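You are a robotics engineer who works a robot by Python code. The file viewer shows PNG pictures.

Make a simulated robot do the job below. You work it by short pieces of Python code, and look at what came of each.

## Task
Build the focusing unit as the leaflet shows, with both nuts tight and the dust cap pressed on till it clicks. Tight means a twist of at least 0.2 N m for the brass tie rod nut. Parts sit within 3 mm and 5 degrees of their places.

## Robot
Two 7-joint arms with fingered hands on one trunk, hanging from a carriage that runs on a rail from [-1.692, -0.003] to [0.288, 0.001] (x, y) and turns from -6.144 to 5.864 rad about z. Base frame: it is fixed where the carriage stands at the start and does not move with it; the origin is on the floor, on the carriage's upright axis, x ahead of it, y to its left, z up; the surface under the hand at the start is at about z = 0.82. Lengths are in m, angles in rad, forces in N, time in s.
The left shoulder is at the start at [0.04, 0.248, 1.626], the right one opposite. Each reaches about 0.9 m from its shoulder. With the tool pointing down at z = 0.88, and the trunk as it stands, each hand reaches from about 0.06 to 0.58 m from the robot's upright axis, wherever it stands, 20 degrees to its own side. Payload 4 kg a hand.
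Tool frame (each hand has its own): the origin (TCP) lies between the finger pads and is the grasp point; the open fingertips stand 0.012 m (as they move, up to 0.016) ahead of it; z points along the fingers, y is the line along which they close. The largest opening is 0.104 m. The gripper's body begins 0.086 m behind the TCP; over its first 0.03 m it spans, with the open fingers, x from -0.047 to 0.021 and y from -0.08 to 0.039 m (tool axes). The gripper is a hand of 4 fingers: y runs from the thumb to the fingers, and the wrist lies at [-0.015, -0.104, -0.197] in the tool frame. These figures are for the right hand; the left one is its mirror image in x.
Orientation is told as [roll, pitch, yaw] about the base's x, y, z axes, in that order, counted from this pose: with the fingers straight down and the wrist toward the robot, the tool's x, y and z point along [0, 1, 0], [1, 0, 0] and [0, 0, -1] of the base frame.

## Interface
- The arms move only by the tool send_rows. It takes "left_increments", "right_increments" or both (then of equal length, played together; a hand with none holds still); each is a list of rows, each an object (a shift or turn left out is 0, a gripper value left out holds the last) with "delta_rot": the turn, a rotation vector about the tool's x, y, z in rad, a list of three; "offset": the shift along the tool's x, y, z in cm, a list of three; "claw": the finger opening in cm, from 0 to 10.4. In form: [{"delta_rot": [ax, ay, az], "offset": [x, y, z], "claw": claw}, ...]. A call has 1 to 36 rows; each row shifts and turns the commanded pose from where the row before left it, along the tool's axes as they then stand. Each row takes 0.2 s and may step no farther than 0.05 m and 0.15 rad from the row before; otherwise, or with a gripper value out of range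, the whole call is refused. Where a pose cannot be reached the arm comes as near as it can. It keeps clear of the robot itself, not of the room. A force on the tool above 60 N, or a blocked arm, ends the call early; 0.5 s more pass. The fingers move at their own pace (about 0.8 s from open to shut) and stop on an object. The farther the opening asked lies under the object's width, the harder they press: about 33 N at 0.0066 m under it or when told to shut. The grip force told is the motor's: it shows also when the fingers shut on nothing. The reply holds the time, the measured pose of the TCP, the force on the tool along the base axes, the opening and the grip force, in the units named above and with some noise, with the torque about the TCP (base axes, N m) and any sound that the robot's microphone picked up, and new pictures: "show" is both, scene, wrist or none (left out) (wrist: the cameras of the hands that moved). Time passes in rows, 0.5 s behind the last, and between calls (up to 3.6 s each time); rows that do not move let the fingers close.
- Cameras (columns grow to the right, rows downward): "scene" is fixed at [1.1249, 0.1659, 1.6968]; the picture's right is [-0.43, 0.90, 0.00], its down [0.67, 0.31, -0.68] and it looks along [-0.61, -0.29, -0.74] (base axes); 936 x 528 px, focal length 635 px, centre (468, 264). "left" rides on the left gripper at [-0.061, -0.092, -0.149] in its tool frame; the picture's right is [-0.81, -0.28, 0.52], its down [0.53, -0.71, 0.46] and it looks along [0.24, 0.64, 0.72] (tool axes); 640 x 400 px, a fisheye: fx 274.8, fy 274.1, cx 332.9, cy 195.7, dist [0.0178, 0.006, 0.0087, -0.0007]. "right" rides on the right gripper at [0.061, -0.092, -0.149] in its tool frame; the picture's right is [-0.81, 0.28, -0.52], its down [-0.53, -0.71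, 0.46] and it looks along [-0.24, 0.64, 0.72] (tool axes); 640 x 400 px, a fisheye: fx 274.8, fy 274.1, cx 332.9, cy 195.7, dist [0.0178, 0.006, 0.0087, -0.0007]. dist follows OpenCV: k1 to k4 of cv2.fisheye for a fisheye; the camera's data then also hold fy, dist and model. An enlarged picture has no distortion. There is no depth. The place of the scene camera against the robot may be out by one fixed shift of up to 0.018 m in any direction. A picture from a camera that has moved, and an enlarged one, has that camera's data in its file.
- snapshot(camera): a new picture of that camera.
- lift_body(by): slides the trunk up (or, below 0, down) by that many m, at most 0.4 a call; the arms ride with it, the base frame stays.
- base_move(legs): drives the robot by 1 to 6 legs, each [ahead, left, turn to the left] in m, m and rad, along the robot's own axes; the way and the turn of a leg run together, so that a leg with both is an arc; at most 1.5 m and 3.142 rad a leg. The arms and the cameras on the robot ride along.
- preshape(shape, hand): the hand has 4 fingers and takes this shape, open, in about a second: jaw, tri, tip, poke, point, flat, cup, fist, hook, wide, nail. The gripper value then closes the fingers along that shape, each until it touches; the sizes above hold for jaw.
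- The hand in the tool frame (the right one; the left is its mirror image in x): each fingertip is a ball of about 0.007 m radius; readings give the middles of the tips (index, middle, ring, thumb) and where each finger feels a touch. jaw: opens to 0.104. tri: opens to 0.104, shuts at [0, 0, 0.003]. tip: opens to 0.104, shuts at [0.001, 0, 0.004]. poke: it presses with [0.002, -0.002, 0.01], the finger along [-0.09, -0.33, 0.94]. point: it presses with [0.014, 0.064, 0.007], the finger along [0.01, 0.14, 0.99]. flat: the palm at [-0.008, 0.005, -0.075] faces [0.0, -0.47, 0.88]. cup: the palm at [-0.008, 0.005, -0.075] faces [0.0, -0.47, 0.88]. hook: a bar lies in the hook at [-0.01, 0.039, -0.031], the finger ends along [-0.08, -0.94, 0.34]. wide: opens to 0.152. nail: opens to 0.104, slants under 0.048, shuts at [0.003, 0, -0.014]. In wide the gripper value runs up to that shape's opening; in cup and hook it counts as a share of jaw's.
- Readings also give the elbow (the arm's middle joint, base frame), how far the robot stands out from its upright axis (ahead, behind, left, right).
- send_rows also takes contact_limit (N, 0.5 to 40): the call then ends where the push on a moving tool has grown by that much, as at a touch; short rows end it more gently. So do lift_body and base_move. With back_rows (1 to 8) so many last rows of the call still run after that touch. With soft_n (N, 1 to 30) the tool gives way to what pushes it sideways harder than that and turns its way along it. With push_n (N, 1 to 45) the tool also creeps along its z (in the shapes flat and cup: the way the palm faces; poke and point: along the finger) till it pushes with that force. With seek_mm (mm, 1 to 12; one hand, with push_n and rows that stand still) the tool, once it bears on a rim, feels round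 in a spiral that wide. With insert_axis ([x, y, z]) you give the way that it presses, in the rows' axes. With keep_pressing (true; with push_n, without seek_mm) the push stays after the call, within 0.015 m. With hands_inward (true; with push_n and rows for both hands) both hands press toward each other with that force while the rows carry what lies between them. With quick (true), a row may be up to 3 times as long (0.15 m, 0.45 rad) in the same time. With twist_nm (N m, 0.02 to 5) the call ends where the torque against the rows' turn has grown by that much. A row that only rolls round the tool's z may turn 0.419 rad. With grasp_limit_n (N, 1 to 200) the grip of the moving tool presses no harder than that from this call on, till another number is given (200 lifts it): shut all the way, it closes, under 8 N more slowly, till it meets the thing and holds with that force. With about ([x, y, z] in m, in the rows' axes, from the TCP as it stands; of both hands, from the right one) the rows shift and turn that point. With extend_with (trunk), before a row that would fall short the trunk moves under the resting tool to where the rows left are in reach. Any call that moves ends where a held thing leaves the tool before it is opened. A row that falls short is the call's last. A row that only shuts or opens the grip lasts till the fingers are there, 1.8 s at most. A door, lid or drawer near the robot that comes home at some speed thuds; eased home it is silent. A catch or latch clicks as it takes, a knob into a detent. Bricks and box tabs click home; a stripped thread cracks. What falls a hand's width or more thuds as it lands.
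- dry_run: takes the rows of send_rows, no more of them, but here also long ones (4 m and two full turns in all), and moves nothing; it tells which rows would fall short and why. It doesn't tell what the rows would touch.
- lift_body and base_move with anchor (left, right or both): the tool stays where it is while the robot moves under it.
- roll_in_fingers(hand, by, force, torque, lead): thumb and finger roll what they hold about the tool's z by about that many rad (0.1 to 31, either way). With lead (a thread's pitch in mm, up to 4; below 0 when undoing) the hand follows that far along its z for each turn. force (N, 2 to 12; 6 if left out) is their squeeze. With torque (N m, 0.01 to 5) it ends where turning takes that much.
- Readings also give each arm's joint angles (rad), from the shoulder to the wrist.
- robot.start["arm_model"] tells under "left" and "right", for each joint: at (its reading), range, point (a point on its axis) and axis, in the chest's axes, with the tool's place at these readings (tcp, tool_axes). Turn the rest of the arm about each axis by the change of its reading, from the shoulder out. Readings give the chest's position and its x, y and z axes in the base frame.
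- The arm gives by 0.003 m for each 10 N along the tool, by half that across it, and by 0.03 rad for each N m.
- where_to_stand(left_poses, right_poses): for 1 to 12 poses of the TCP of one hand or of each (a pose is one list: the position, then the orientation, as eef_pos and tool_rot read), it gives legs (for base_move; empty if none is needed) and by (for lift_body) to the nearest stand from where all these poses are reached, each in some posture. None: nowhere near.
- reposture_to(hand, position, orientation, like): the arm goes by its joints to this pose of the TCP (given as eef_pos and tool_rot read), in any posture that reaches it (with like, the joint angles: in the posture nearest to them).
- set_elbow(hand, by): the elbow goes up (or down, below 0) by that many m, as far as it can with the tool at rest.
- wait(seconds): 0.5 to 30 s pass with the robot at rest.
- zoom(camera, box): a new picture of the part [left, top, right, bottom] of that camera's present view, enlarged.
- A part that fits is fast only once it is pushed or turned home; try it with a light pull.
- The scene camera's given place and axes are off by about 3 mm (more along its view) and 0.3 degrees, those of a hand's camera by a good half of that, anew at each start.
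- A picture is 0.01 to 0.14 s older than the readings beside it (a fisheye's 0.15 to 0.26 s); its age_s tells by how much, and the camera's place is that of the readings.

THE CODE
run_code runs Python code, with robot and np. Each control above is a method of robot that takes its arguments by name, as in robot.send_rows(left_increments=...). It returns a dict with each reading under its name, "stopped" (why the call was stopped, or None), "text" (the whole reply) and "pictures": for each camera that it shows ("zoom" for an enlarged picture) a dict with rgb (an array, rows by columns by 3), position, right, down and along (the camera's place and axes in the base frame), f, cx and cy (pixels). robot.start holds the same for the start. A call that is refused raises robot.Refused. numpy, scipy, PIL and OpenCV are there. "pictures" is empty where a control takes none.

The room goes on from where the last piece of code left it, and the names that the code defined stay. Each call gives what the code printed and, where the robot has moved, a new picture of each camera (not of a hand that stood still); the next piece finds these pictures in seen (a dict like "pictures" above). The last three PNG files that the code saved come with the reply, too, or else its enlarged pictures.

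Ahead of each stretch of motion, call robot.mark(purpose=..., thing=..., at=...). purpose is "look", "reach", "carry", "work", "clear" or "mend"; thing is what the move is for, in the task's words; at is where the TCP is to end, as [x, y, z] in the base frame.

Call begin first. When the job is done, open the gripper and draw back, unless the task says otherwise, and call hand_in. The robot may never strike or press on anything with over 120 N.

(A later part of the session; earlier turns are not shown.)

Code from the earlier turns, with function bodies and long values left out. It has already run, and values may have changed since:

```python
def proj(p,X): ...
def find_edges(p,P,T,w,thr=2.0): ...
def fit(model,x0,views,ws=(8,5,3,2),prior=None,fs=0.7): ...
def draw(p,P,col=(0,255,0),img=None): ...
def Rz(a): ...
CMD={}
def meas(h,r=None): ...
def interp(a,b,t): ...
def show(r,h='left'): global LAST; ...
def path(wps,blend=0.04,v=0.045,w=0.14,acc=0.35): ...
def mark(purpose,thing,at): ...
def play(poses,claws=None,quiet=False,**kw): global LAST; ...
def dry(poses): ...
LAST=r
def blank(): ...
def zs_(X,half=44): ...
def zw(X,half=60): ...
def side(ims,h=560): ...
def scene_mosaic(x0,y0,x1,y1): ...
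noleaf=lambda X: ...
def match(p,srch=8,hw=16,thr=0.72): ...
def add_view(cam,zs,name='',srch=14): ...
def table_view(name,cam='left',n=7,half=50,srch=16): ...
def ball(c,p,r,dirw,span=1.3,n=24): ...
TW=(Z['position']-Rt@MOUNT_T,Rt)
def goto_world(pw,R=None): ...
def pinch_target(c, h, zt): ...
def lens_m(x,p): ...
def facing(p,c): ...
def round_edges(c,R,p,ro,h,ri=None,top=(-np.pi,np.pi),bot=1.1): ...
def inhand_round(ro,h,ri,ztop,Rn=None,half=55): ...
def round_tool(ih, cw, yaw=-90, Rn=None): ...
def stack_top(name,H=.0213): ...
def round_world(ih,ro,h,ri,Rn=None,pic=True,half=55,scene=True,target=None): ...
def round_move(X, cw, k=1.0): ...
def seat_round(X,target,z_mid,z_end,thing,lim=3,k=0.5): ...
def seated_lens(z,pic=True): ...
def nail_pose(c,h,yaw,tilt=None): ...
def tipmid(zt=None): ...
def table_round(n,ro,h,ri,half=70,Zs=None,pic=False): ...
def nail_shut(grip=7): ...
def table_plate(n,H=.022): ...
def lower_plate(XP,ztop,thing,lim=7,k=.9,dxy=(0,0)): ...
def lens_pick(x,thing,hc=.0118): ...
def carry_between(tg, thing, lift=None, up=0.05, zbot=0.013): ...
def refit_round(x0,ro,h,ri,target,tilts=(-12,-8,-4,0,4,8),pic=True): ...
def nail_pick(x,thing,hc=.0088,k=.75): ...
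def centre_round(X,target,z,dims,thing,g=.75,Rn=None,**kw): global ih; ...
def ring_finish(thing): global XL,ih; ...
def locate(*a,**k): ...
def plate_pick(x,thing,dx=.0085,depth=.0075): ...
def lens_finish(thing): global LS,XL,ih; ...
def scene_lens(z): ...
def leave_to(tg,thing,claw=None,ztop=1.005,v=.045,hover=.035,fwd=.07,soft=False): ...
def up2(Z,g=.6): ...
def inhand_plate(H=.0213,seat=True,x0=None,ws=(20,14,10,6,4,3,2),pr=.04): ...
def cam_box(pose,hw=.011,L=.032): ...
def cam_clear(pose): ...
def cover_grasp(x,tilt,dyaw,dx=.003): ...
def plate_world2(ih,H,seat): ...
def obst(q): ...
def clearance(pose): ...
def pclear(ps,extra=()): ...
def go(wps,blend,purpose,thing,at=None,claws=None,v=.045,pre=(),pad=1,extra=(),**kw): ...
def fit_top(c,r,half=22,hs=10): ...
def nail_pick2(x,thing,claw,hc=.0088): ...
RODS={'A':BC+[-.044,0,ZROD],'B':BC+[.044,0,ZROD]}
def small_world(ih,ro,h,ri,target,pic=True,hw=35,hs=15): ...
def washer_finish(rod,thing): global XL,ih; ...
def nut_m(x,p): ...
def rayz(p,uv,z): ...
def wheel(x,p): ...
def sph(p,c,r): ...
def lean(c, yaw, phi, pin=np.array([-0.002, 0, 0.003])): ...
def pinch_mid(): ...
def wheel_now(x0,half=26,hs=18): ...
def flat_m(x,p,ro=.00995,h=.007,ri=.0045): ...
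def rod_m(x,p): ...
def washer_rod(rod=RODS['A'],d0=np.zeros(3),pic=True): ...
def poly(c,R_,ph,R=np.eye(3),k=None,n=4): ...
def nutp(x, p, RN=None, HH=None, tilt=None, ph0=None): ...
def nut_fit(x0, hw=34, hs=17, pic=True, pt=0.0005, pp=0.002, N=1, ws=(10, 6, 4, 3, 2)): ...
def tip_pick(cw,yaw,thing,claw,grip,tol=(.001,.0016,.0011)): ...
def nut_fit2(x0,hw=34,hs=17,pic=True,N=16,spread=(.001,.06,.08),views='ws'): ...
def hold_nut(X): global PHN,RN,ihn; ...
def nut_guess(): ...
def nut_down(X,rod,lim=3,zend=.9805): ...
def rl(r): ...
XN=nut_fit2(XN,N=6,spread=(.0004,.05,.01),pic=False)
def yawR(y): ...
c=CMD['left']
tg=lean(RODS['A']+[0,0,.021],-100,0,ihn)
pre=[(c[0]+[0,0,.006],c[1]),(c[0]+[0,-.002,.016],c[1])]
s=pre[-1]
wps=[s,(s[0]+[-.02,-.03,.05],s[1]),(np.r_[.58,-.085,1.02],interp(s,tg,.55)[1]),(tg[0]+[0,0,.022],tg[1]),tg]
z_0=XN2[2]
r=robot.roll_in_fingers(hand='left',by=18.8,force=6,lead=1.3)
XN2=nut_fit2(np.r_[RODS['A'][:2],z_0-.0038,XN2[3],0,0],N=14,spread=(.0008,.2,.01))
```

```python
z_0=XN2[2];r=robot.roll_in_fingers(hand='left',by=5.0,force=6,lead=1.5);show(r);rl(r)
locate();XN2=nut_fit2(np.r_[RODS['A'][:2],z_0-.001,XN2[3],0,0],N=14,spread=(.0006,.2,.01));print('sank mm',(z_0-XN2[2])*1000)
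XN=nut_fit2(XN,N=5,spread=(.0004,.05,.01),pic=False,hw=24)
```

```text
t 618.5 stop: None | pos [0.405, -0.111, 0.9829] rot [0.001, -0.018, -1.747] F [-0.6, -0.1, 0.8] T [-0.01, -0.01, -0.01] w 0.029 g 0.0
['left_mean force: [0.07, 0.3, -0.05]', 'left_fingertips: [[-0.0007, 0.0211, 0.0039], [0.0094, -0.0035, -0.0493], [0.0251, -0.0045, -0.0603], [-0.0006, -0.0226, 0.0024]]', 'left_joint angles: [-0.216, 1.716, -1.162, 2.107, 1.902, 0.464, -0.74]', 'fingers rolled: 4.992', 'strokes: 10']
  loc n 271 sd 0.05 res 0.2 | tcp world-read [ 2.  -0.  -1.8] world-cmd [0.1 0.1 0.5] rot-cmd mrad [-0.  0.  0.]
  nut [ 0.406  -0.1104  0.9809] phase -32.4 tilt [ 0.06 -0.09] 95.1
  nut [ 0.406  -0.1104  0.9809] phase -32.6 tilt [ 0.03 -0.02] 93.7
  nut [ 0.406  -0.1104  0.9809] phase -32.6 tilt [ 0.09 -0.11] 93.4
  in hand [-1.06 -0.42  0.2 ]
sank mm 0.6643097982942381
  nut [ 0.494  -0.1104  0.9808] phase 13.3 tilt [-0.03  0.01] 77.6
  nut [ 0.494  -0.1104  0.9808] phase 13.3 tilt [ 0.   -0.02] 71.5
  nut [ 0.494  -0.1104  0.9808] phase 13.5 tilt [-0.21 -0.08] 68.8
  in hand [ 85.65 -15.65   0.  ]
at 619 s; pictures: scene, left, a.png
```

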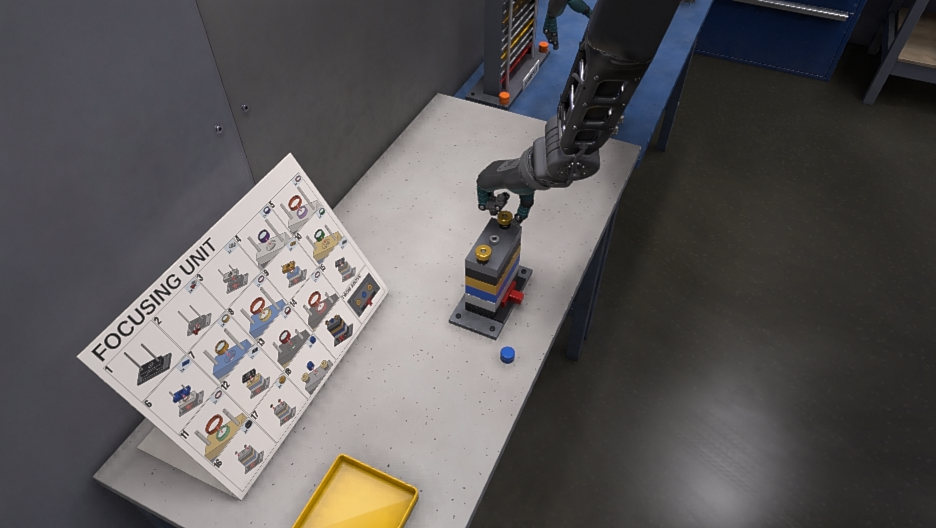

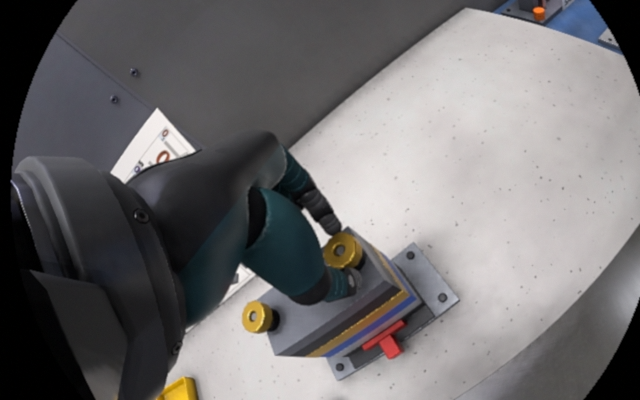

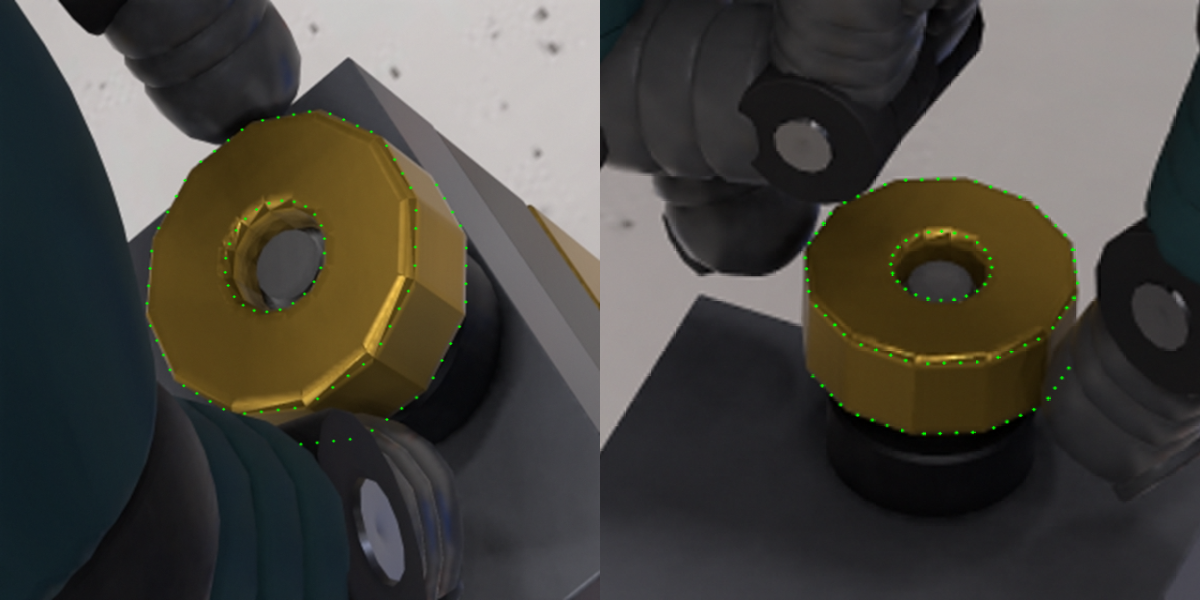

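```python
c=CMD['left'];hv=(np.r_[RODS['A'][:2],1.001],yawR(-72))
ps=[(c[0]+[0,0,.005],c[1])]+path([(c[0]+[0,0,.005],c[1]),hv],v=.02)
tw_=[(hv[0]-[0,0,.021],yawR(y)) for y in (-72,-85,-100,-110)];print(dry(ps+tw_))
mark('reach','brass tie rod nut',np.r_[RODS['A'][:2],.98]);r=play(ps)
r=robot.preshape(shape='tri',hand='left');show(r);rl(r);locate()
```

```text
['every row is in reach']
t 620.3 stop: None | pos [0.4038, -0.1089, 1.0018] rot [0.001, 0.0, -1.262] F [-0.6, -0.2, -0.7] T [0.03, -0.02, -0.02] w 0.0293 g 0.1
   meas-cmd mm [-2.2  1.5  0.8] mrad [ 0. -1. -5.] q [-0.22  1.73 -1.17  2.27  2.44  0.77 -0.86]
    ["left joints allow a turn about the tool's z of: [0.698, -0.524]"]
t 621.2 stop: None | pos [0.4034, -0.1088, 1.0017] rot [0.001, 0.0, -1.263] F [0.4, 0.3, 0.8] T [0.01, -0.01, 0.03] w 0.0988 g 0.1
['left_fingertips: [[-0.0082, 0.0549, 0.0038], [0.0094, 0.0559, 0.0057], [0.0249, -0.0069, -0.055], [-0.0002, -0.0568, 0.0021]]', 'left_joint angles: [-0.223, 1.728, -1.173, 2.267, 2.436, 0.773, -0.864]']
  loc n 226 sd 0.06 res 0.11 | tcp world-read [ 3.2 -1.3 -0.9] world-cmd [ 0.6  0.4 -0.2] rot-cmd mrad [-2.  0. -4.]
at 621 s; pictures: scene, left, a.png
```

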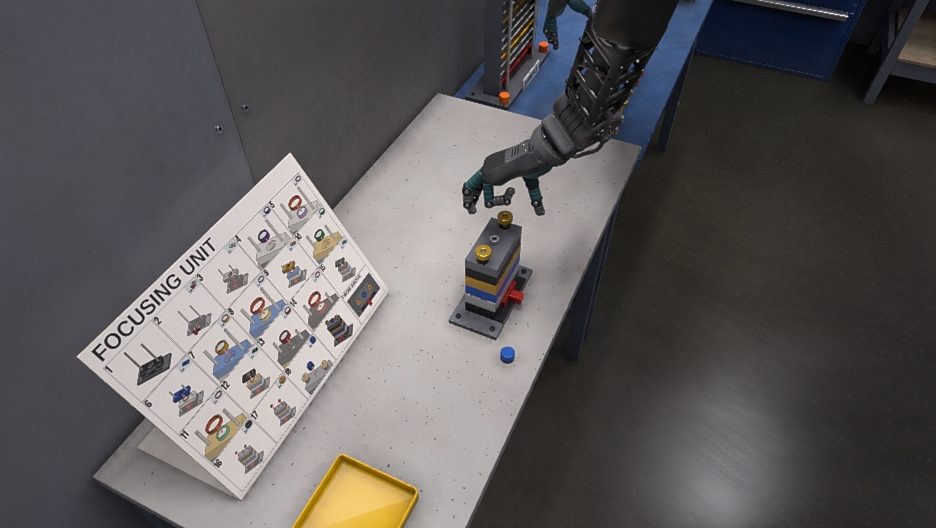

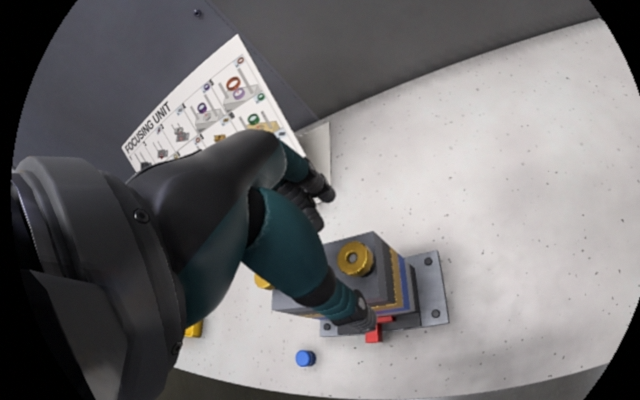

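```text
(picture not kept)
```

```python
PT=np.array([.0004,.001,.0036])
def tri_off(cw):
    e=cw-(TW[0]+TW[1]@PT);et=TW[1].T@e;print('  off tool mm',(et*1000).round(1),LAST['left_fingertips']);return e,et
cA=np.r_[RODS['A'][:2],.9757];G=lean(cA,-62.5,0,PT);c=CMD['left']
ps=path([c,G],v=.008)+[G,G];print(dry(ps+[lean(cA,y,0,PT) for y in (-75,-90,-105)]))
mark('reach','brass tie rod nut',G[0]);r=play(ps,claws=[3.6]*len(ps));locate();e,et=tri_off(cA)
Zw=zw(cA,60);Zs=zs_(cA,30);side([up2(Zw),up2(Zs)],600)
```

```text
['every row is in reach']
t 623.0 stop: None | pos [0.4032, -0.1087, 0.9809] rot [0.004, 0.002, -1.087] F [-0.2, -1.0, 0.4] T [0.0, -0.06, 0.01] w 0.0366 g 0.1
   meas-cmd mm [-2.   1.   1.6] mrad [ 4. -3.  4.] q [-0.22  1.62 -1.17  2.23  2.57  0.89 -0.88]
    ["left joints allow a turn about the tool's z of: [0.873, -0.349]"]
  loc n 248 sd 0.07 res 0.21 | tcp world-read [ 1.8 -1.5 -1.8] world-cmd [-0.2 -0.5 -0.2] rot-cmd mrad [ 2. -3.  6.]
  off tool mm [ 0.4 -0.3 -0.2] [[-0.0087, 0.0254, 0.0042], [0.0086, 0.0249, 0.0042], [0.0249, -0.0069, -0.055], [0.0007, -0.0247, 0.0025]]
at 623 s; pictures: scene, left, a.png
```

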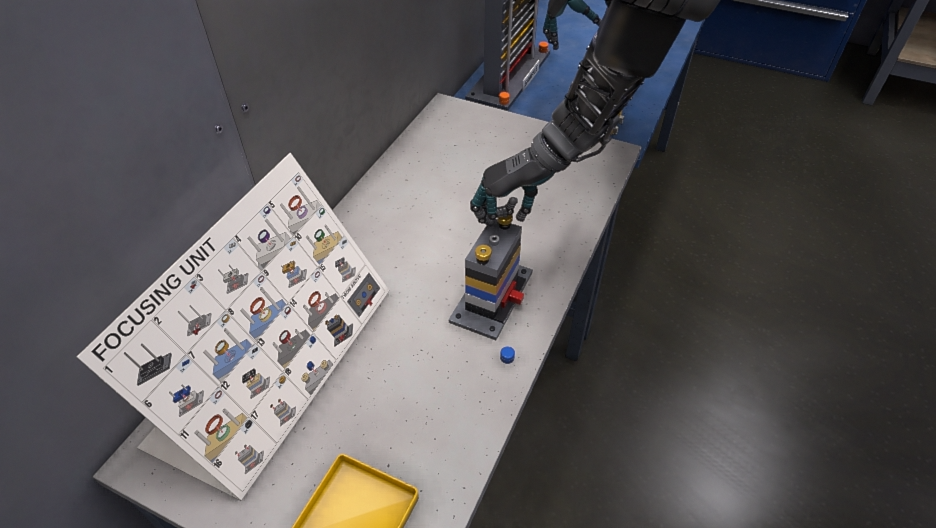

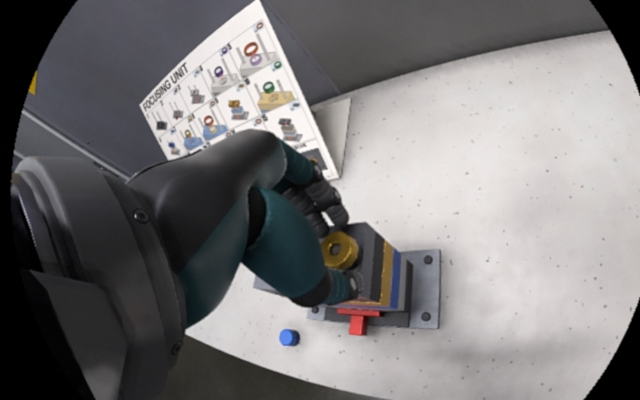

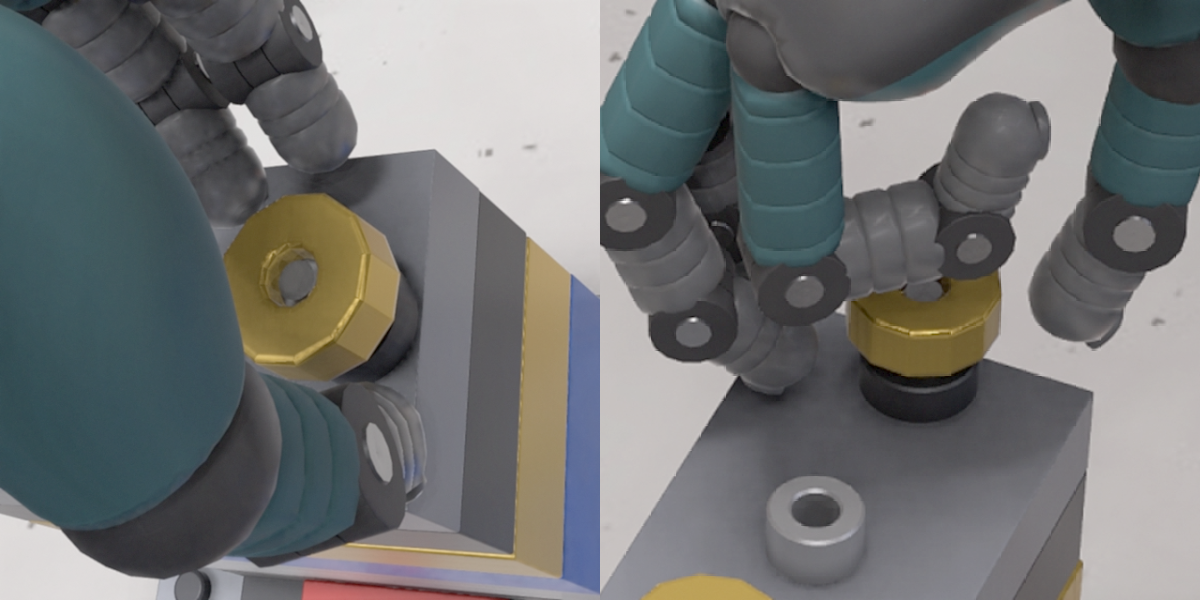

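```python
def about_z(pose,c,a):
    R=Rz(a);c=np.r_[c[:2],pose[0][2]];return c+R@(pose[0]-c),R@pose[1]
def nut_torque(r,rod):
    F=np.array(r.get('left_mean force',r['left_force']));T=np.array(r['left_torque']);d=TW[0]-rod
    return T[2]+d[0]*F[1]-d[1]*F[0]
def twist(rod,amax,tq,step=.02):
    c=CMD['left'];n=int(round(amax/step));ps=[about_z(c,rod,-step*(i+1)) for i in range(n)]
    d=dry(ps);print(d)
    if d!=['every row is in reach']: raise Exception('reach')
    y0=LAST['left_tool_rot'][2];r=play(ps,twist_nm=tq);print('  turned',round(y0-r['left_tool_rot'][2],3),r['left_fingertips'],r.get('left_touch'))
    if r['stopped']: CMD['left']=about_z(c,rod,r['left_tool_rot'][2]-y0)
    locate();print('  twist',round(nut_torque(r,rod),3));return r
mark('work','brass tie rod nut',CMD['left'][0])
r=play([CMD['left']],claws=[0],grasp_limit_n=28);print(r['left_fingertips'],r.get('left_touch'));locate()
if r['left_width']>.012 and np.linalg.norm(r['left_force'])<15:
    r=twist(RODS['A'],.36,.27)
    X=nut_fit2(XN2,N=12,spread=(.0003,.15,.005))
```

```text
t 624.7 stop: None | pos [0.4028, -0.1084, 0.9804] rot [0.004, 0.002, -1.085] F [-2.1, 0.4, 0.0] T [-0.03, -0.01, 0.04] w 0.0151 g 28.2
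   meas-cmd mm [-2.2  1.8  1.3] mrad [2. 1. 0.] q [-0.22  1.62 -1.17  2.24  2.57  0.89 -0.88]
    ["left joints allow a turn about the tool's z of: [0.873, -0.349]"]
[[-0.0108, 0.0127, 0.0045], [0.0088, 0.015, 0.0034], [0.0242, -0.0069, -0.0616], [-0.0033, -0.0145, 0.0022]] [[-0.0082, 0.0098, 0.0036], [0.0073, 0.0114, 0.004], None, [-0.0022, -0.0109, 0.002]]
  loc n 216 sd 0.06 res 0.16 | tcp world-read [ 1.  -1.4 -1.7] world-cmd [-1.2  0.4 -0.4] rot-cmd mrad [0. 1. 0.]
['every row is in reach']
t 628.7 stop: None | pos [0.3983, -0.1084, 0.9793] rot [-0.002, 0.001, -1.443] F [-6.5, -0.5, 0.9] T [-0.02, 0.0, 0.07] w 0.0152 g 28.0
   meas-cmd mm [-5.8  0.6  0.6] mrad [-0.  5.  2.] q [-0.23  1.68 -1.17  2.18  2.29  0.65 -0.89]
    ["left joints allow a turn about the tool's z of: [0.524, -0.698]"]
  turned 0.358 [[-0.0094, 0.0109, 0.0032], [0.0104, 0.0162, 0.0023], [0.0244, -0.0043, -0.0654], [0.0, -0.0147, 0.0022]] [[-0.0051, 0.0086, 0.0026], [0.0085, 0.0119, 0.0027], None, [0.0022, -0.0115, 0.0021]]
  loc n 303 sd 0.05 res 0.2 | tcp world-read [ 3.7 -1.  -0.7] world-cmd [-2.1 -0.4 -0.1] rot-cmd mrad [-0.  4.  5.]
  twist 0.078
  nut [ 0.406  -0.1104  0.9808] phase -19.2 tilt [-0.57  0.27] 62.5
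  nut [ 0.406  -0.1104  0.9808] phase -48.2 tilt [ 0.   -0.02] 58.5
  nut [ 0.406  -0.1103  0.9808] phase -19.5 tilt [-0.57  0.34] 57.3
  in hand [ 3.89  1.45 -2.18]
at 629 s; pictures: scene, left, a.png
```

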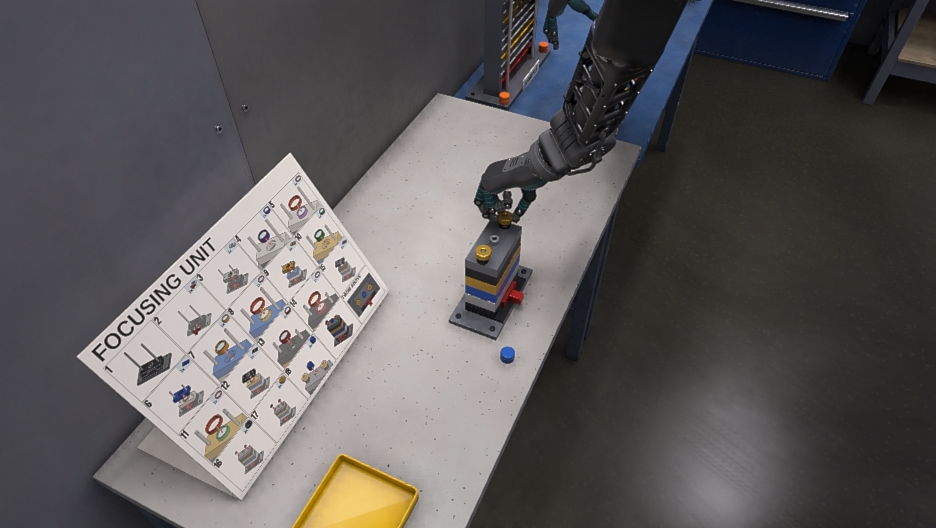

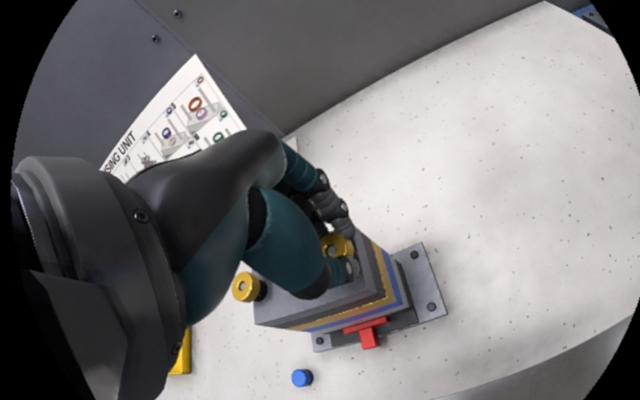

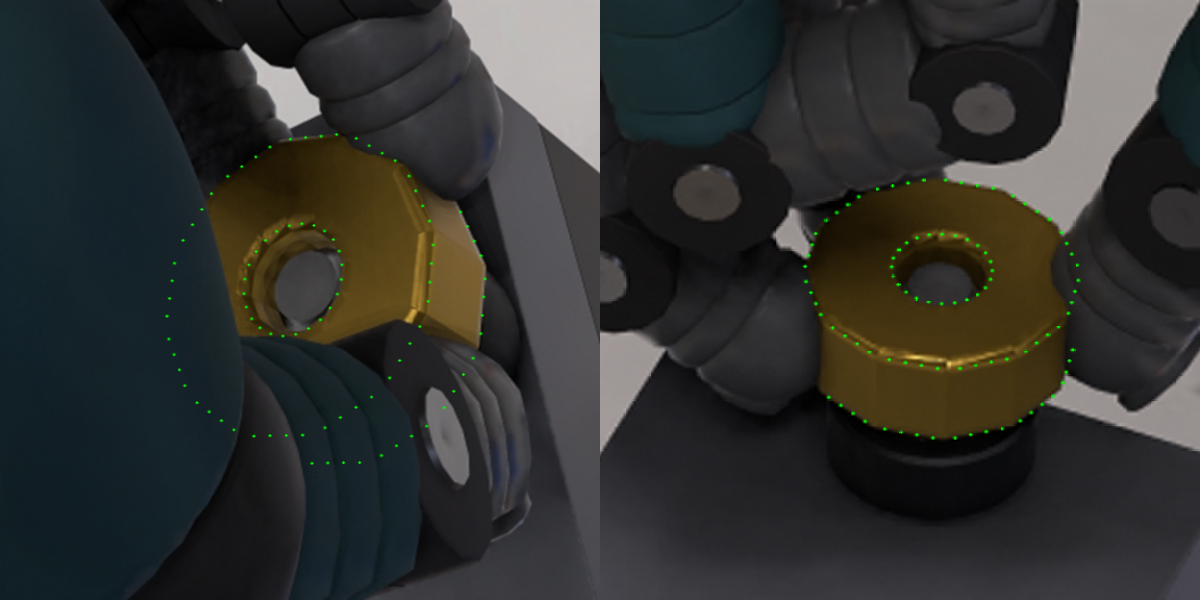

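```python
def twist(rod,amax,tq,step=.02,g=1.0,nr=4):
    c=CMD['left'];n=int(round(amax/step));e=np.r_[rod[:2],.9757]-(TW[0]+TW[1]@PT);e[2]*=.5;print('  recentre',(e*1000).round(1))
    ps=[about_z((c[0]+g*e*min(1,(i+1)/nr),c[1]),rod,-step*(i+1)) for i in range(n)]
    d=dry(ps);print(d)
    if d!=['every row is in reach']: raise Exception('reach')
    y0=LAST['left_tool_rot'][2];r=play(ps,twist_nm=tq);print('  turned',round(y0-r['left_tool_rot'][2],3),r['left_fingertips'],r.get('left_touch'))
    if r['stopped']: CMD['left']=about_z((c[0]+g*e,c[1]),rod,r['left_tool_rot'][2]-y0)
    locate();print('  twist',round(nut_torque(r,rod),3));tri_off(np.r_[rod[:2],.9757]);return r
def nut_phase(rod,ph,z=.9808,pic=True):
    c=np.r_[rod[:2],z];Zw=zw(c-[0,0,.005],34);Zs=zs_(c-[0,0,.005],17);out=[]
    for p0 in ph+np.radians(np.arange(-15,15,3.)):
        m=lambda x,p:nutp(np.r_[c[:2],x[0],x[1],.013,.0102],p,ph0=p0)
        x,e,f=fit(m,[z,p0],[Zw,Zs],ws=(4,3,2),prior=[.0003,.1]);s=0
        for p in (Zw,Zs):
            Pp,T=m(x,p);e_,n,ok=find_edges(p,Pp,T,2,1.5);d=np.abs(((proj(p,Pp)-e_)*n).sum(1));s+=(ok*np.exp(-.5*(d/.8)**2)).sum()
        out.append((s,x))
    out.sort(key=lambda t:-t[0]);print('  nut z, phase',[(round(x[0],5),round(np.degrees(x[1]),1),round(s)) for s,x in out[:4]]);x=out[0][1]
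    if pic: side([draw(Z,nutp(np.r_[c[:2],x[0],x[1],.013,.0102],Z)[0]) for Z in (Zw,Zs)],600)
    return x[1]
locate();r=twist(RODS['A'],.30,.19,g=.8);phA=nut_phase(RODS['A'],np.radians(-48.5-12))
```

```text
loc n 302 sd 0.05 res 0.21 | tcp world-read [ 3.7 -1.  -0.7] world-cmd [-0. -0.  0.] rot-cmd mrad [ 0. -0.  0.]
  recentre [ 3.5 -0.1  0.3]
['every row is in reach']
t 632.6 stop: None | pos [0.3952, -0.1067, 0.9799] rot [-0.01, 0.004, -1.753] F [-16.9, 0.3, 0.9] T [-0.07, 0.03, -0.12] w 0.0142 g 27.8
   meas-cmd mm [-9.9  2.5  1. ] mrad [  5.   8. -13.] q [-0.22  1.71 -1.16  2.12  1.95  0.44 -0.79]
    ["left joints allow a turn about the tool's z of: [0.175, -1.047]"]
  turned 0.31 [[-0.0079, 0.0058, 0.0021], [0.0081, 0.0167, 0.0029], [0.0244, -0.0043, -0.0654], [0.0009, -0.0083, 0.001]] [[-0.0029, 0.0058, 0.0013], [0.0077, 0.0132, 0.003], None, [0.0019, -0.0084, 0.0008]]
  loc n 281 sd 0.05 res 0.2 | tcp world-read [ 2.6 -1.  -1.4] world-cmd [-7.3  1.5 -0.4] rot-cmd mrad [ 1.  9. -8.]
  twist -0.076
  off tool mm [ 8.2  0.2 -0.9] [[-0.0079, 0.0058, 0.0021], [0.0081, 0.0167, 0.0029], [0.0244, -0.0043, -0.0654], [0.0009, -0.0083, 0.001]]
  nut z, phase [(np.float64(0.98077), np.float64(-53.6), 48), (np.float64(0.98078), np.float64(-54.5), 47), (np.float64(0.98078), np.float64(-53.2), 46), (np.float64(0.98078), np.float64(-54.6), 45)]
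at 633 s; pictures: scene, left, a.png
```

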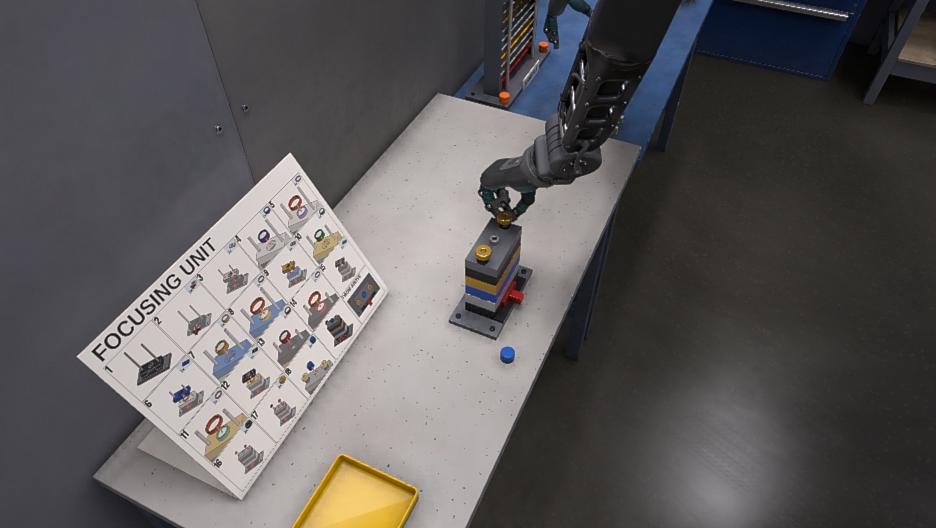

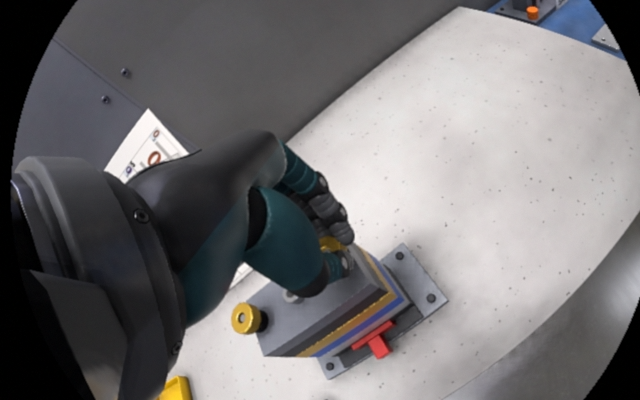

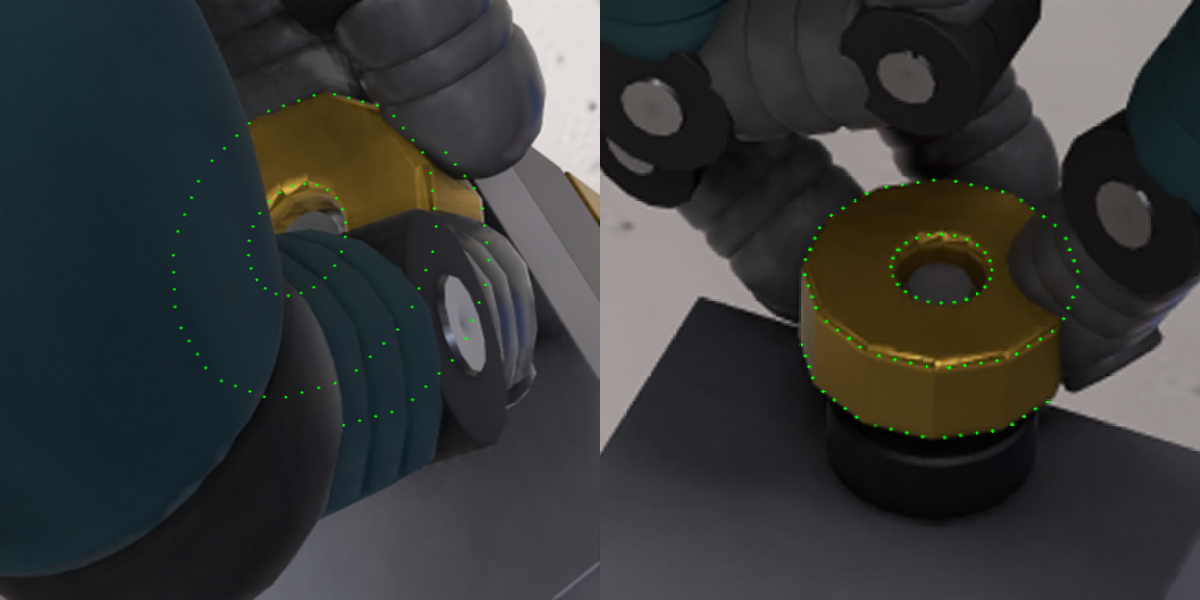

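```python
mark('mend','brass tie rod nut',lean(cA,-100,0,PT)[0])
r=play([CMD['left']],claws=[3.6]);print(r['left_fingertips'],r.get('left_touch'));locate();tri_off(cA);phA=nut_phase(RODS['A'],np.radians(-54))
```

```text
t 635.1 stop: None | pos [0.3938, -0.1053, 0.9802] rot [-0.015, 0.003, -1.756] F [0.1, -0.4, 0.7] T [-0.01, -0.04, 0.0] w 0.0368 g 0.1
   meas-cmd mm [-4.   2.4  1.7] mrad [ 3.  5. -8.] q [-0.22  1.7  -1.16  2.12  1.94  0.44 -0.78]
    ["left joints allow a turn about the tool's z of: [0.175, -1.047]"]
[[-0.0092, 0.0252, 0.0035], [0.0074, 0.0254, 0.0034], [0.0251, -0.0076, -0.0557], [0.0016, -0.0254, 0.0029]] None
  loc n 286 sd 0.05 res 0.22 | tcp world-read [ 2.7 -1.  -2. ] world-cmd [-1.2  1.3 -0.4] rot-cmd mrad [ 1.  5. -7.]
  off tool mm [ 9.7  1.3 -1.3] [[-0.0092, 0.0252, 0.0035], [0.0074, 0.0254, 0.0034], [0.0251, -0.0076, -0.0557], [0.0016, -0.0254, 0.0029]]
  nut z, phase [(np.float64(0.98087), np.float64(-54.4), 76), (np.float64(0.98088), np.float64(-54.2), 71), (np.float64(0.98088), np.float64(-54.2), 70), (np.float64(0.98088), np.float64(-54.3), 68)]
at 635 s; pictures: scene, right, left, a.png
```

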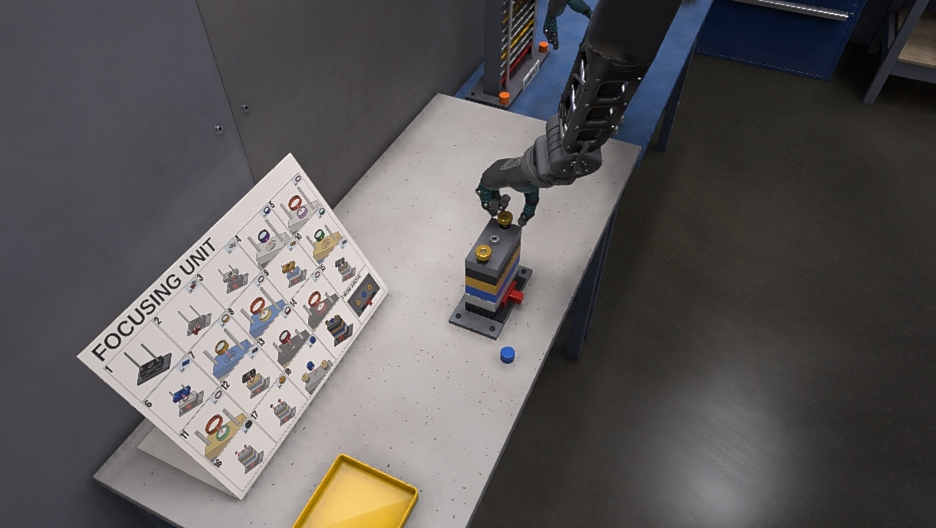

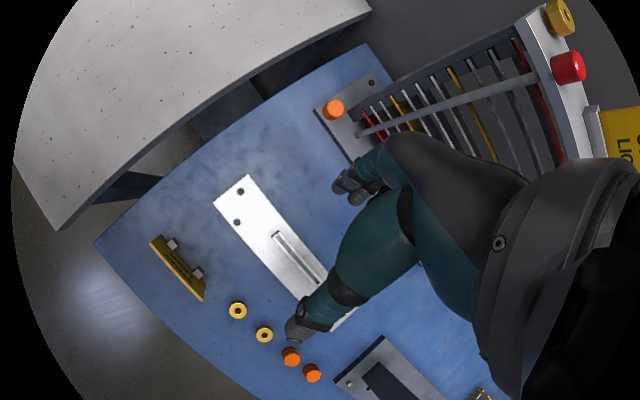

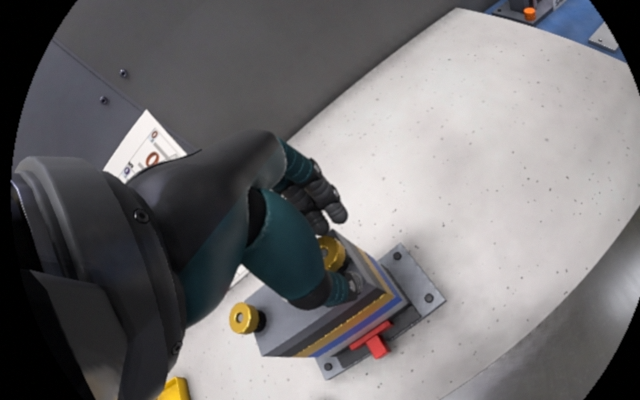

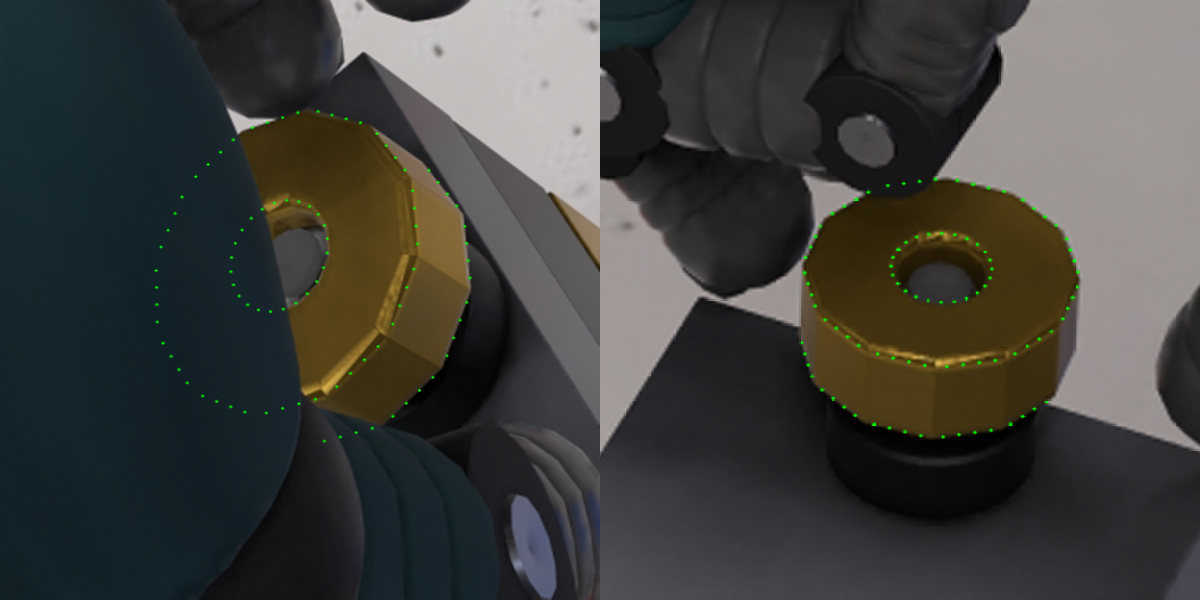

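```python
print(LAST['text']);blank()
```

```text
time_s: 635.1
left_eef_pos: [0.3938, -0.1053, 0.9802]
left_tool_rot: [-0.015, 0.003, -1.756]
left_force: [0.1, -0.4, 0.7]
left_mean force: [-0.95, -0.34, 0.46]
left_torque: [-0.01, -0.04, 0.0]
left_width: 0.0368
left_gripper_force: 0.1
left_shape: tri
left_fingertips: [[-0.0092, 0.0252, 0.0035], [0.0074, 0.0254, 0.0034], [0.0251, -0.0076, -0.0557], [0.0016, -0.0254, 0.0029]]
left_joint angles: [-0.222, 1.705, -1.157, 2.117, 1.941, 0.443, -0.785]
left_elbow: [0.5308, 0.0738, 1.5063]
right_eef_pos: [-0.2716, -0.2068, 0.9587]
right_tool_rot: [-0.109, 0.546, -1.295]
right_force: [-0.5, 0.2, 0.3]
right_mean force: [-0.05, 0.01, -0.05]
right_torque: [0.0, 0.02, 0.0]
right_width: 0.104
right_gripper_force: 0.0
right_shape: jaw
right_fingertips: [[0.0062, 0.0571, 0.0028], [-0.0115, 0.0587, 0.0048], [-0.0282, 0.0584, 0.0002], [0.0002, -0.059, 0.0024]]
right_joint angles: [-0.85, 0.143, -0.002, 2.295, -0.002, -1.342, 0.003]
right_elbow: [-0.3657, 0.1095, 1.2572]
left joints allow a turn about the tool's z of: [0.175, -1.047]
trunk travel left (down, up): [-0.615, 0.148]
robot x, y, heading: [-0.0433, -0.0002, -1.344]
stands out: [0.267, 0.251, 0.641, 0.35]
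chest position: [-0.0396, -0.0003, 1.4928]
chest axes: [[0.2236, -0.9747, 0.0], [0.9747, 0.2236, 0.0], [0.0, 0.0, 1.0]]
at 635 s; pictures: a.png
```

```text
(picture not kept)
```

```python
def tri_to(rod,yaw,purpose='reach',v=.008):
    cw=np.r_[rod[:2],.9757];G=lean(cw,yaw,0,PT);c=CMD['left'];ps=path([c,G],v=v)+[G,G];d=dry(ps);print(d)
    if d!=['every row is in reach']: raise Exception('reach')
    mark(purpose,'brass tie rod nut',G[0]);play(ps,claws=[3.6]*len(ps));locate();e,et=tri_off(cw)
    if np.abs(et).max()>.0013:
        c=CMD['left'];a=(c[0]+.8*e,c[1]);play([a,a,a]);locate();e,et=tri_off(cw)
def tighten(rod,grip=22,amax=.75,goal=.25,first=.15):
    mark('work','brass tie rod nut',CMD['left'][0]);c=CMD['left']
    r=play([c],claws=[0],grasp_limit_n=grip,quiet=True);print('  grip',r['left_gripper_force'],r['left_width'],r['left_force'],r['left_torque'])
    a=0;T=0;m0=meas('left')[0];w0=TW[0].copy();da=first;log=[]
    while a<amax-1e-6:
        da=min(da,amax-a);n=max(1,int(np.ceil(da/.06)));ps=[about_z(c,rod,-(a+da*(i+1)/n)) for i in range(n)];a+=da
        r=play(ps,quiet=True);F=np.array(r['left_force']);d=w0+meas('left')[0]-m0-rod
        T=r['left_torque'][2]+d[0]*F[1]-d[1]*F[0];log.append((a,T))
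        print('  a',round(a,3),'T',round(T,3),'F',F,'d',(d[:2]*1000).round(1),'w',r['left_width'],r['stopped'],[l for l in r['text'].split('\n') if 'sound' in l or 'crack' in l or 'click' in l])
        if T>=goal or r['stopped'] or np.hypot(F[0],F[1])>12: break
        da=.15 if T<.13 else .09 if T<.2 else .06
    return log
tri_to(RODS['A'],-54.3,'mend')
log=tighten(RODS['A'])
r=play([CMD['left']],claws=[3.6]);locate();tri_off(cA);phA=nut_phase(RODS['A'],np.radians(-54.3)-log[-1][0]*.7)
```

```text
['every row is in reach']
t 637.5 stop: None | pos [0.4138, -0.1124, 0.9823] rot [0.013, -0.009, -0.947] F [0.2, 0.9, 0.0] T [0.0, 0.02, -0.02] w 0.0342 g 0.0
   meas-cmd mm [ 8.7 -2.6  3. ] mrad [  0. -16.   1.] q [-0.22  1.6  -1.15  2.24  2.66  0.98 -0.85]
    ["left joints allow a turn about the tool's z of: [1.047, -0.175]"]
  loc n 237 sd 0.06 res 0.16 | tcp world-read [ 1.7 -0.5 -1.6] world-cmd [10.4 -3.1  1.4] rot-cmd mrad [ -2. -17.   3.]
  off tool mm [-6.7 -8.6  1.3] [[-0.0092, 0.0252, 0.0035], [0.0095, 0.0251, 0.0039], [0.0251, -0.0076, -0.0557], [-0.0005, -0.0269, 0.0039]]
t 638.2 stop: None | pos [0.4057, -0.1102, 0.9819] rot [0.013, -0.009, -0.947] F [-1.0, -0.2, -0.1] T [-0.02, 0.03, 0.0] w 0.0359 g 0.1
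   meas-cmd mm [-1.4  0.2  2.3] mrad [ 2.  1. -2.] q [-0.22  1.58 -1.15  2.25  2.66  1.   -0.86]
    ["left joints allow a turn about the tool's z of: [1.047, -0.175]"]
  loc n 223 sd 0.07 res 0.16 | tcp world-read [ 0.9 -1.  -2.1] world-cmd [-0.5 -0.7  0.2] rot-cmd mrad [-0.  1. -0.]
  off tool mm [-0.5 -2.   0.5] [[-0.0092, 0.0252, 0.0035], [0.0095, 0.0251, 0.0039], [0.0251, -0.0076, -0.0557], [0.0002, -0.0245, 0.0031]]
    ["left joints allow a turn about the tool's z of: [1.047, -0.175]"]
  grip 15.9 0.016 [-1.0, 0.7, 0.2] [-0.04, 0.01, -0.02]
    ["left joints allow a turn about the tool's z of: [0.873, -0.349]"]
  a 0.15 T -0.0 F [-0.2 -0.5  0.6] d [ 0.2 -0.8] w 0.0144 None []
    ["left joints allow a turn about the tool's z of: [0.698, -0.524]"]
  a 0.3 T 0.11 F [-0.2  0.2  0. ] d [ 0.3 -0.6] w 0.0134 None []
    ["left joints allow a turn about the tool's z of: [0.524, -0.698]"]
  a 0.45 T 0.24 F [-0.9  0.1  0.5] d [ 0.6 -0.4] w 0.0134 None []
    ["left joints allow a turn about the tool's z of: [0.524, -0.698]"]
  a 0.51 T 0.262 F [1.  1.6 0.7] d [ 0.6 -0.9] w 0.0129 None []
t 644.3 stop: None | pos [0.4057, -0.1095, 0.9798] rot [0.015, -0.009, -1.449] F [-0.3, 0.2, 0.3] T [0.01, -0.05, 0.01] w 0.0375 g 0.0
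   meas-cmd mm [-0.5  1.9 -0. ] mrad [ 3. -3.  6.] q [-0.24  1.68 -1.16  2.17  2.28  0.66 -0.89]
    ["left joints allow a turn about the tool's z of: [0.524, -0.698]"]
  loc n 304 sd 0.05 res 0.2 | tcp world-read [ 1.3 -1.4 -0. ] world-cmd [ 0.8  0.5 -0.1] rot-cmd mrad [ 1. -1.  7.]
  off tool mm [-1.3 -1.6  0.4] [[-0.0093, 0.0251, 0.0039], [0.0092, 0.0243, 0.0041], [0.0253, -0.0076, -0.0559], [-0.0004, -0.0272, 0.0023]]
  nut z, phase [(np.float64(0.98082), np.float64(-89.2), 89), (np.float64(0.9808), np.float64(-89.2), 86), (np.float64(0.98082), np.float64(-89.3), 82), (np.float64(0.98083), np.float64(-59.4), 81)]
at 644 s; pictures: scene, left, a.png
```

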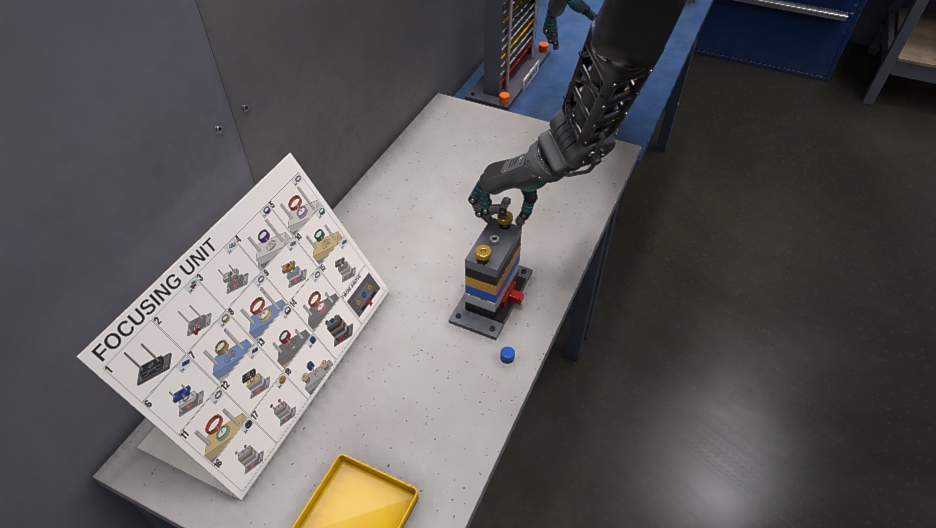

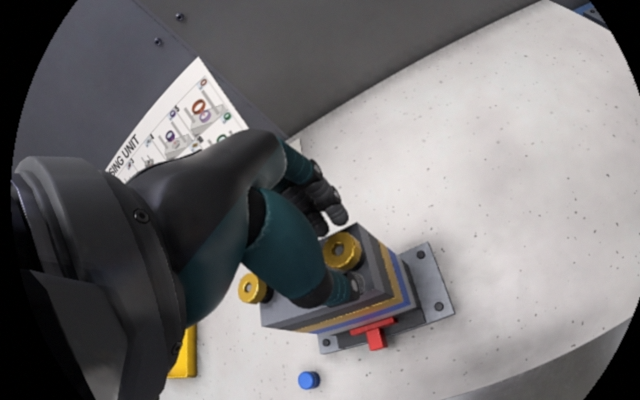

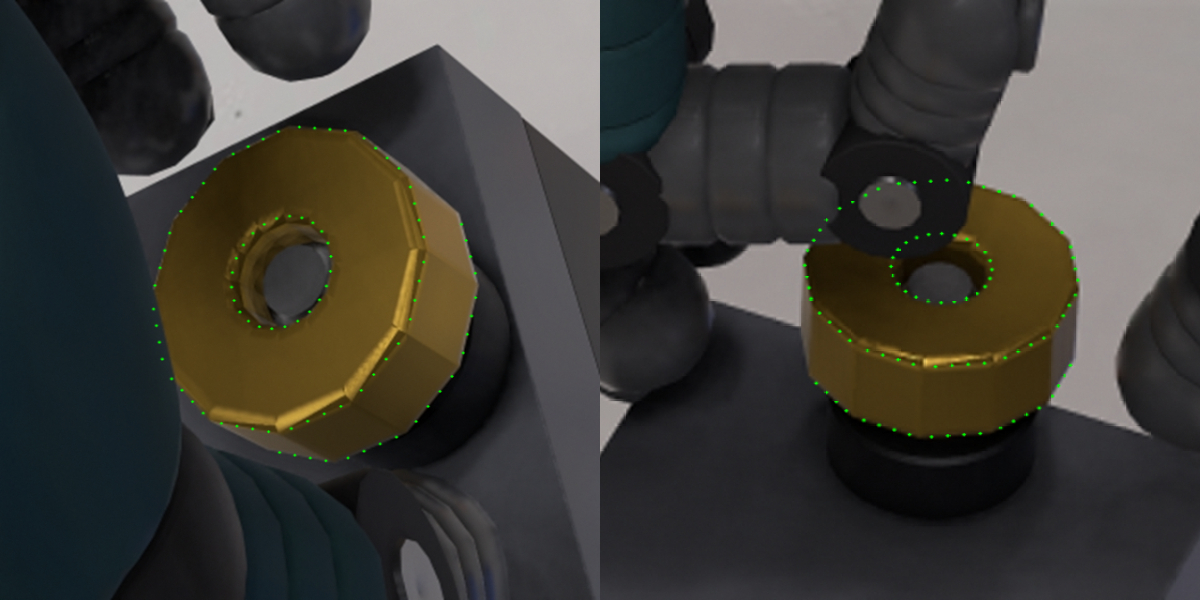

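```python
c=CMD['left'];cB=np.r_[RODS['B'][:2],.9757];G=lean(cB,-76.7,0,PT);hv=(G[0]+[0,0,.017],G[1])
pre=[(c[0]+[0,0,.005],c[1])]
wps=[pre[0],(c[0]+[0,0,.028],c[1]),(G[0]+[0,0,.028],G[1]),hv]
print(dry(pre+path(wps,blend=[.01,.008],v=.03)+[G]+[about_z(G,cB,-a) for a in (.15,.3,.45,.6)]))
r=go(wps,[.01,.008],'reach','brass tie rod nut',at=G[0],pre=pre,v=.03,pad=2);locate();tri_off(cB+[0,0,.017])
phB=nut_phase(RODS['B'],np.radians(13.3))
```

```text
['every row is in reach']
9 ['every row is in reach']
 clear [25 28 34 44 42 35 30 30 30] 195
t 646.2 stop: None | pos [0.4908, -0.109, 0.9987] rot [0.002, 0.001, -1.341] F [0.1, 0.0, -1.1] T [-0.01, 0.01, 0.0] w 0.0375 g 0.1
   meas-cmd mm [-2.6  0.5  2.4] mrad [ 1. -2. -2.] q [-0.19  1.8  -1.18  2.05  2.13  0.55 -0.53]
    ["left joints allow a turn about the tool's z of: [2.443, -0.524]"]
  loc n 306 sd 0.06 res 0.33 | tcp world-read [ 2.5 -0.6 -3.5] world-cmd [-0.  -0.1 -1.1] rot-cmd mrad [-1. -0. -1.]
  off tool mm [ 0.1 -0.1 -1.1] [[-0.0093, 0.0251, 0.0039], [0.0092, 0.0243, 0.0041], [0.0253, -0.0076, -0.0559], [-0.0004, -0.0272, 0.0023]]
  nut z, phase [(np.float64(0.98083), np.float64(13.5), 79), (np.float64(0.98083), np.float64(13.6), 75), (np.float64(0.98083), np.float64(13.8), 75), (np.float64(0.98083), np.float64(13.6), 75)]
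at 646 s; pictures: scene, left, a.png
```

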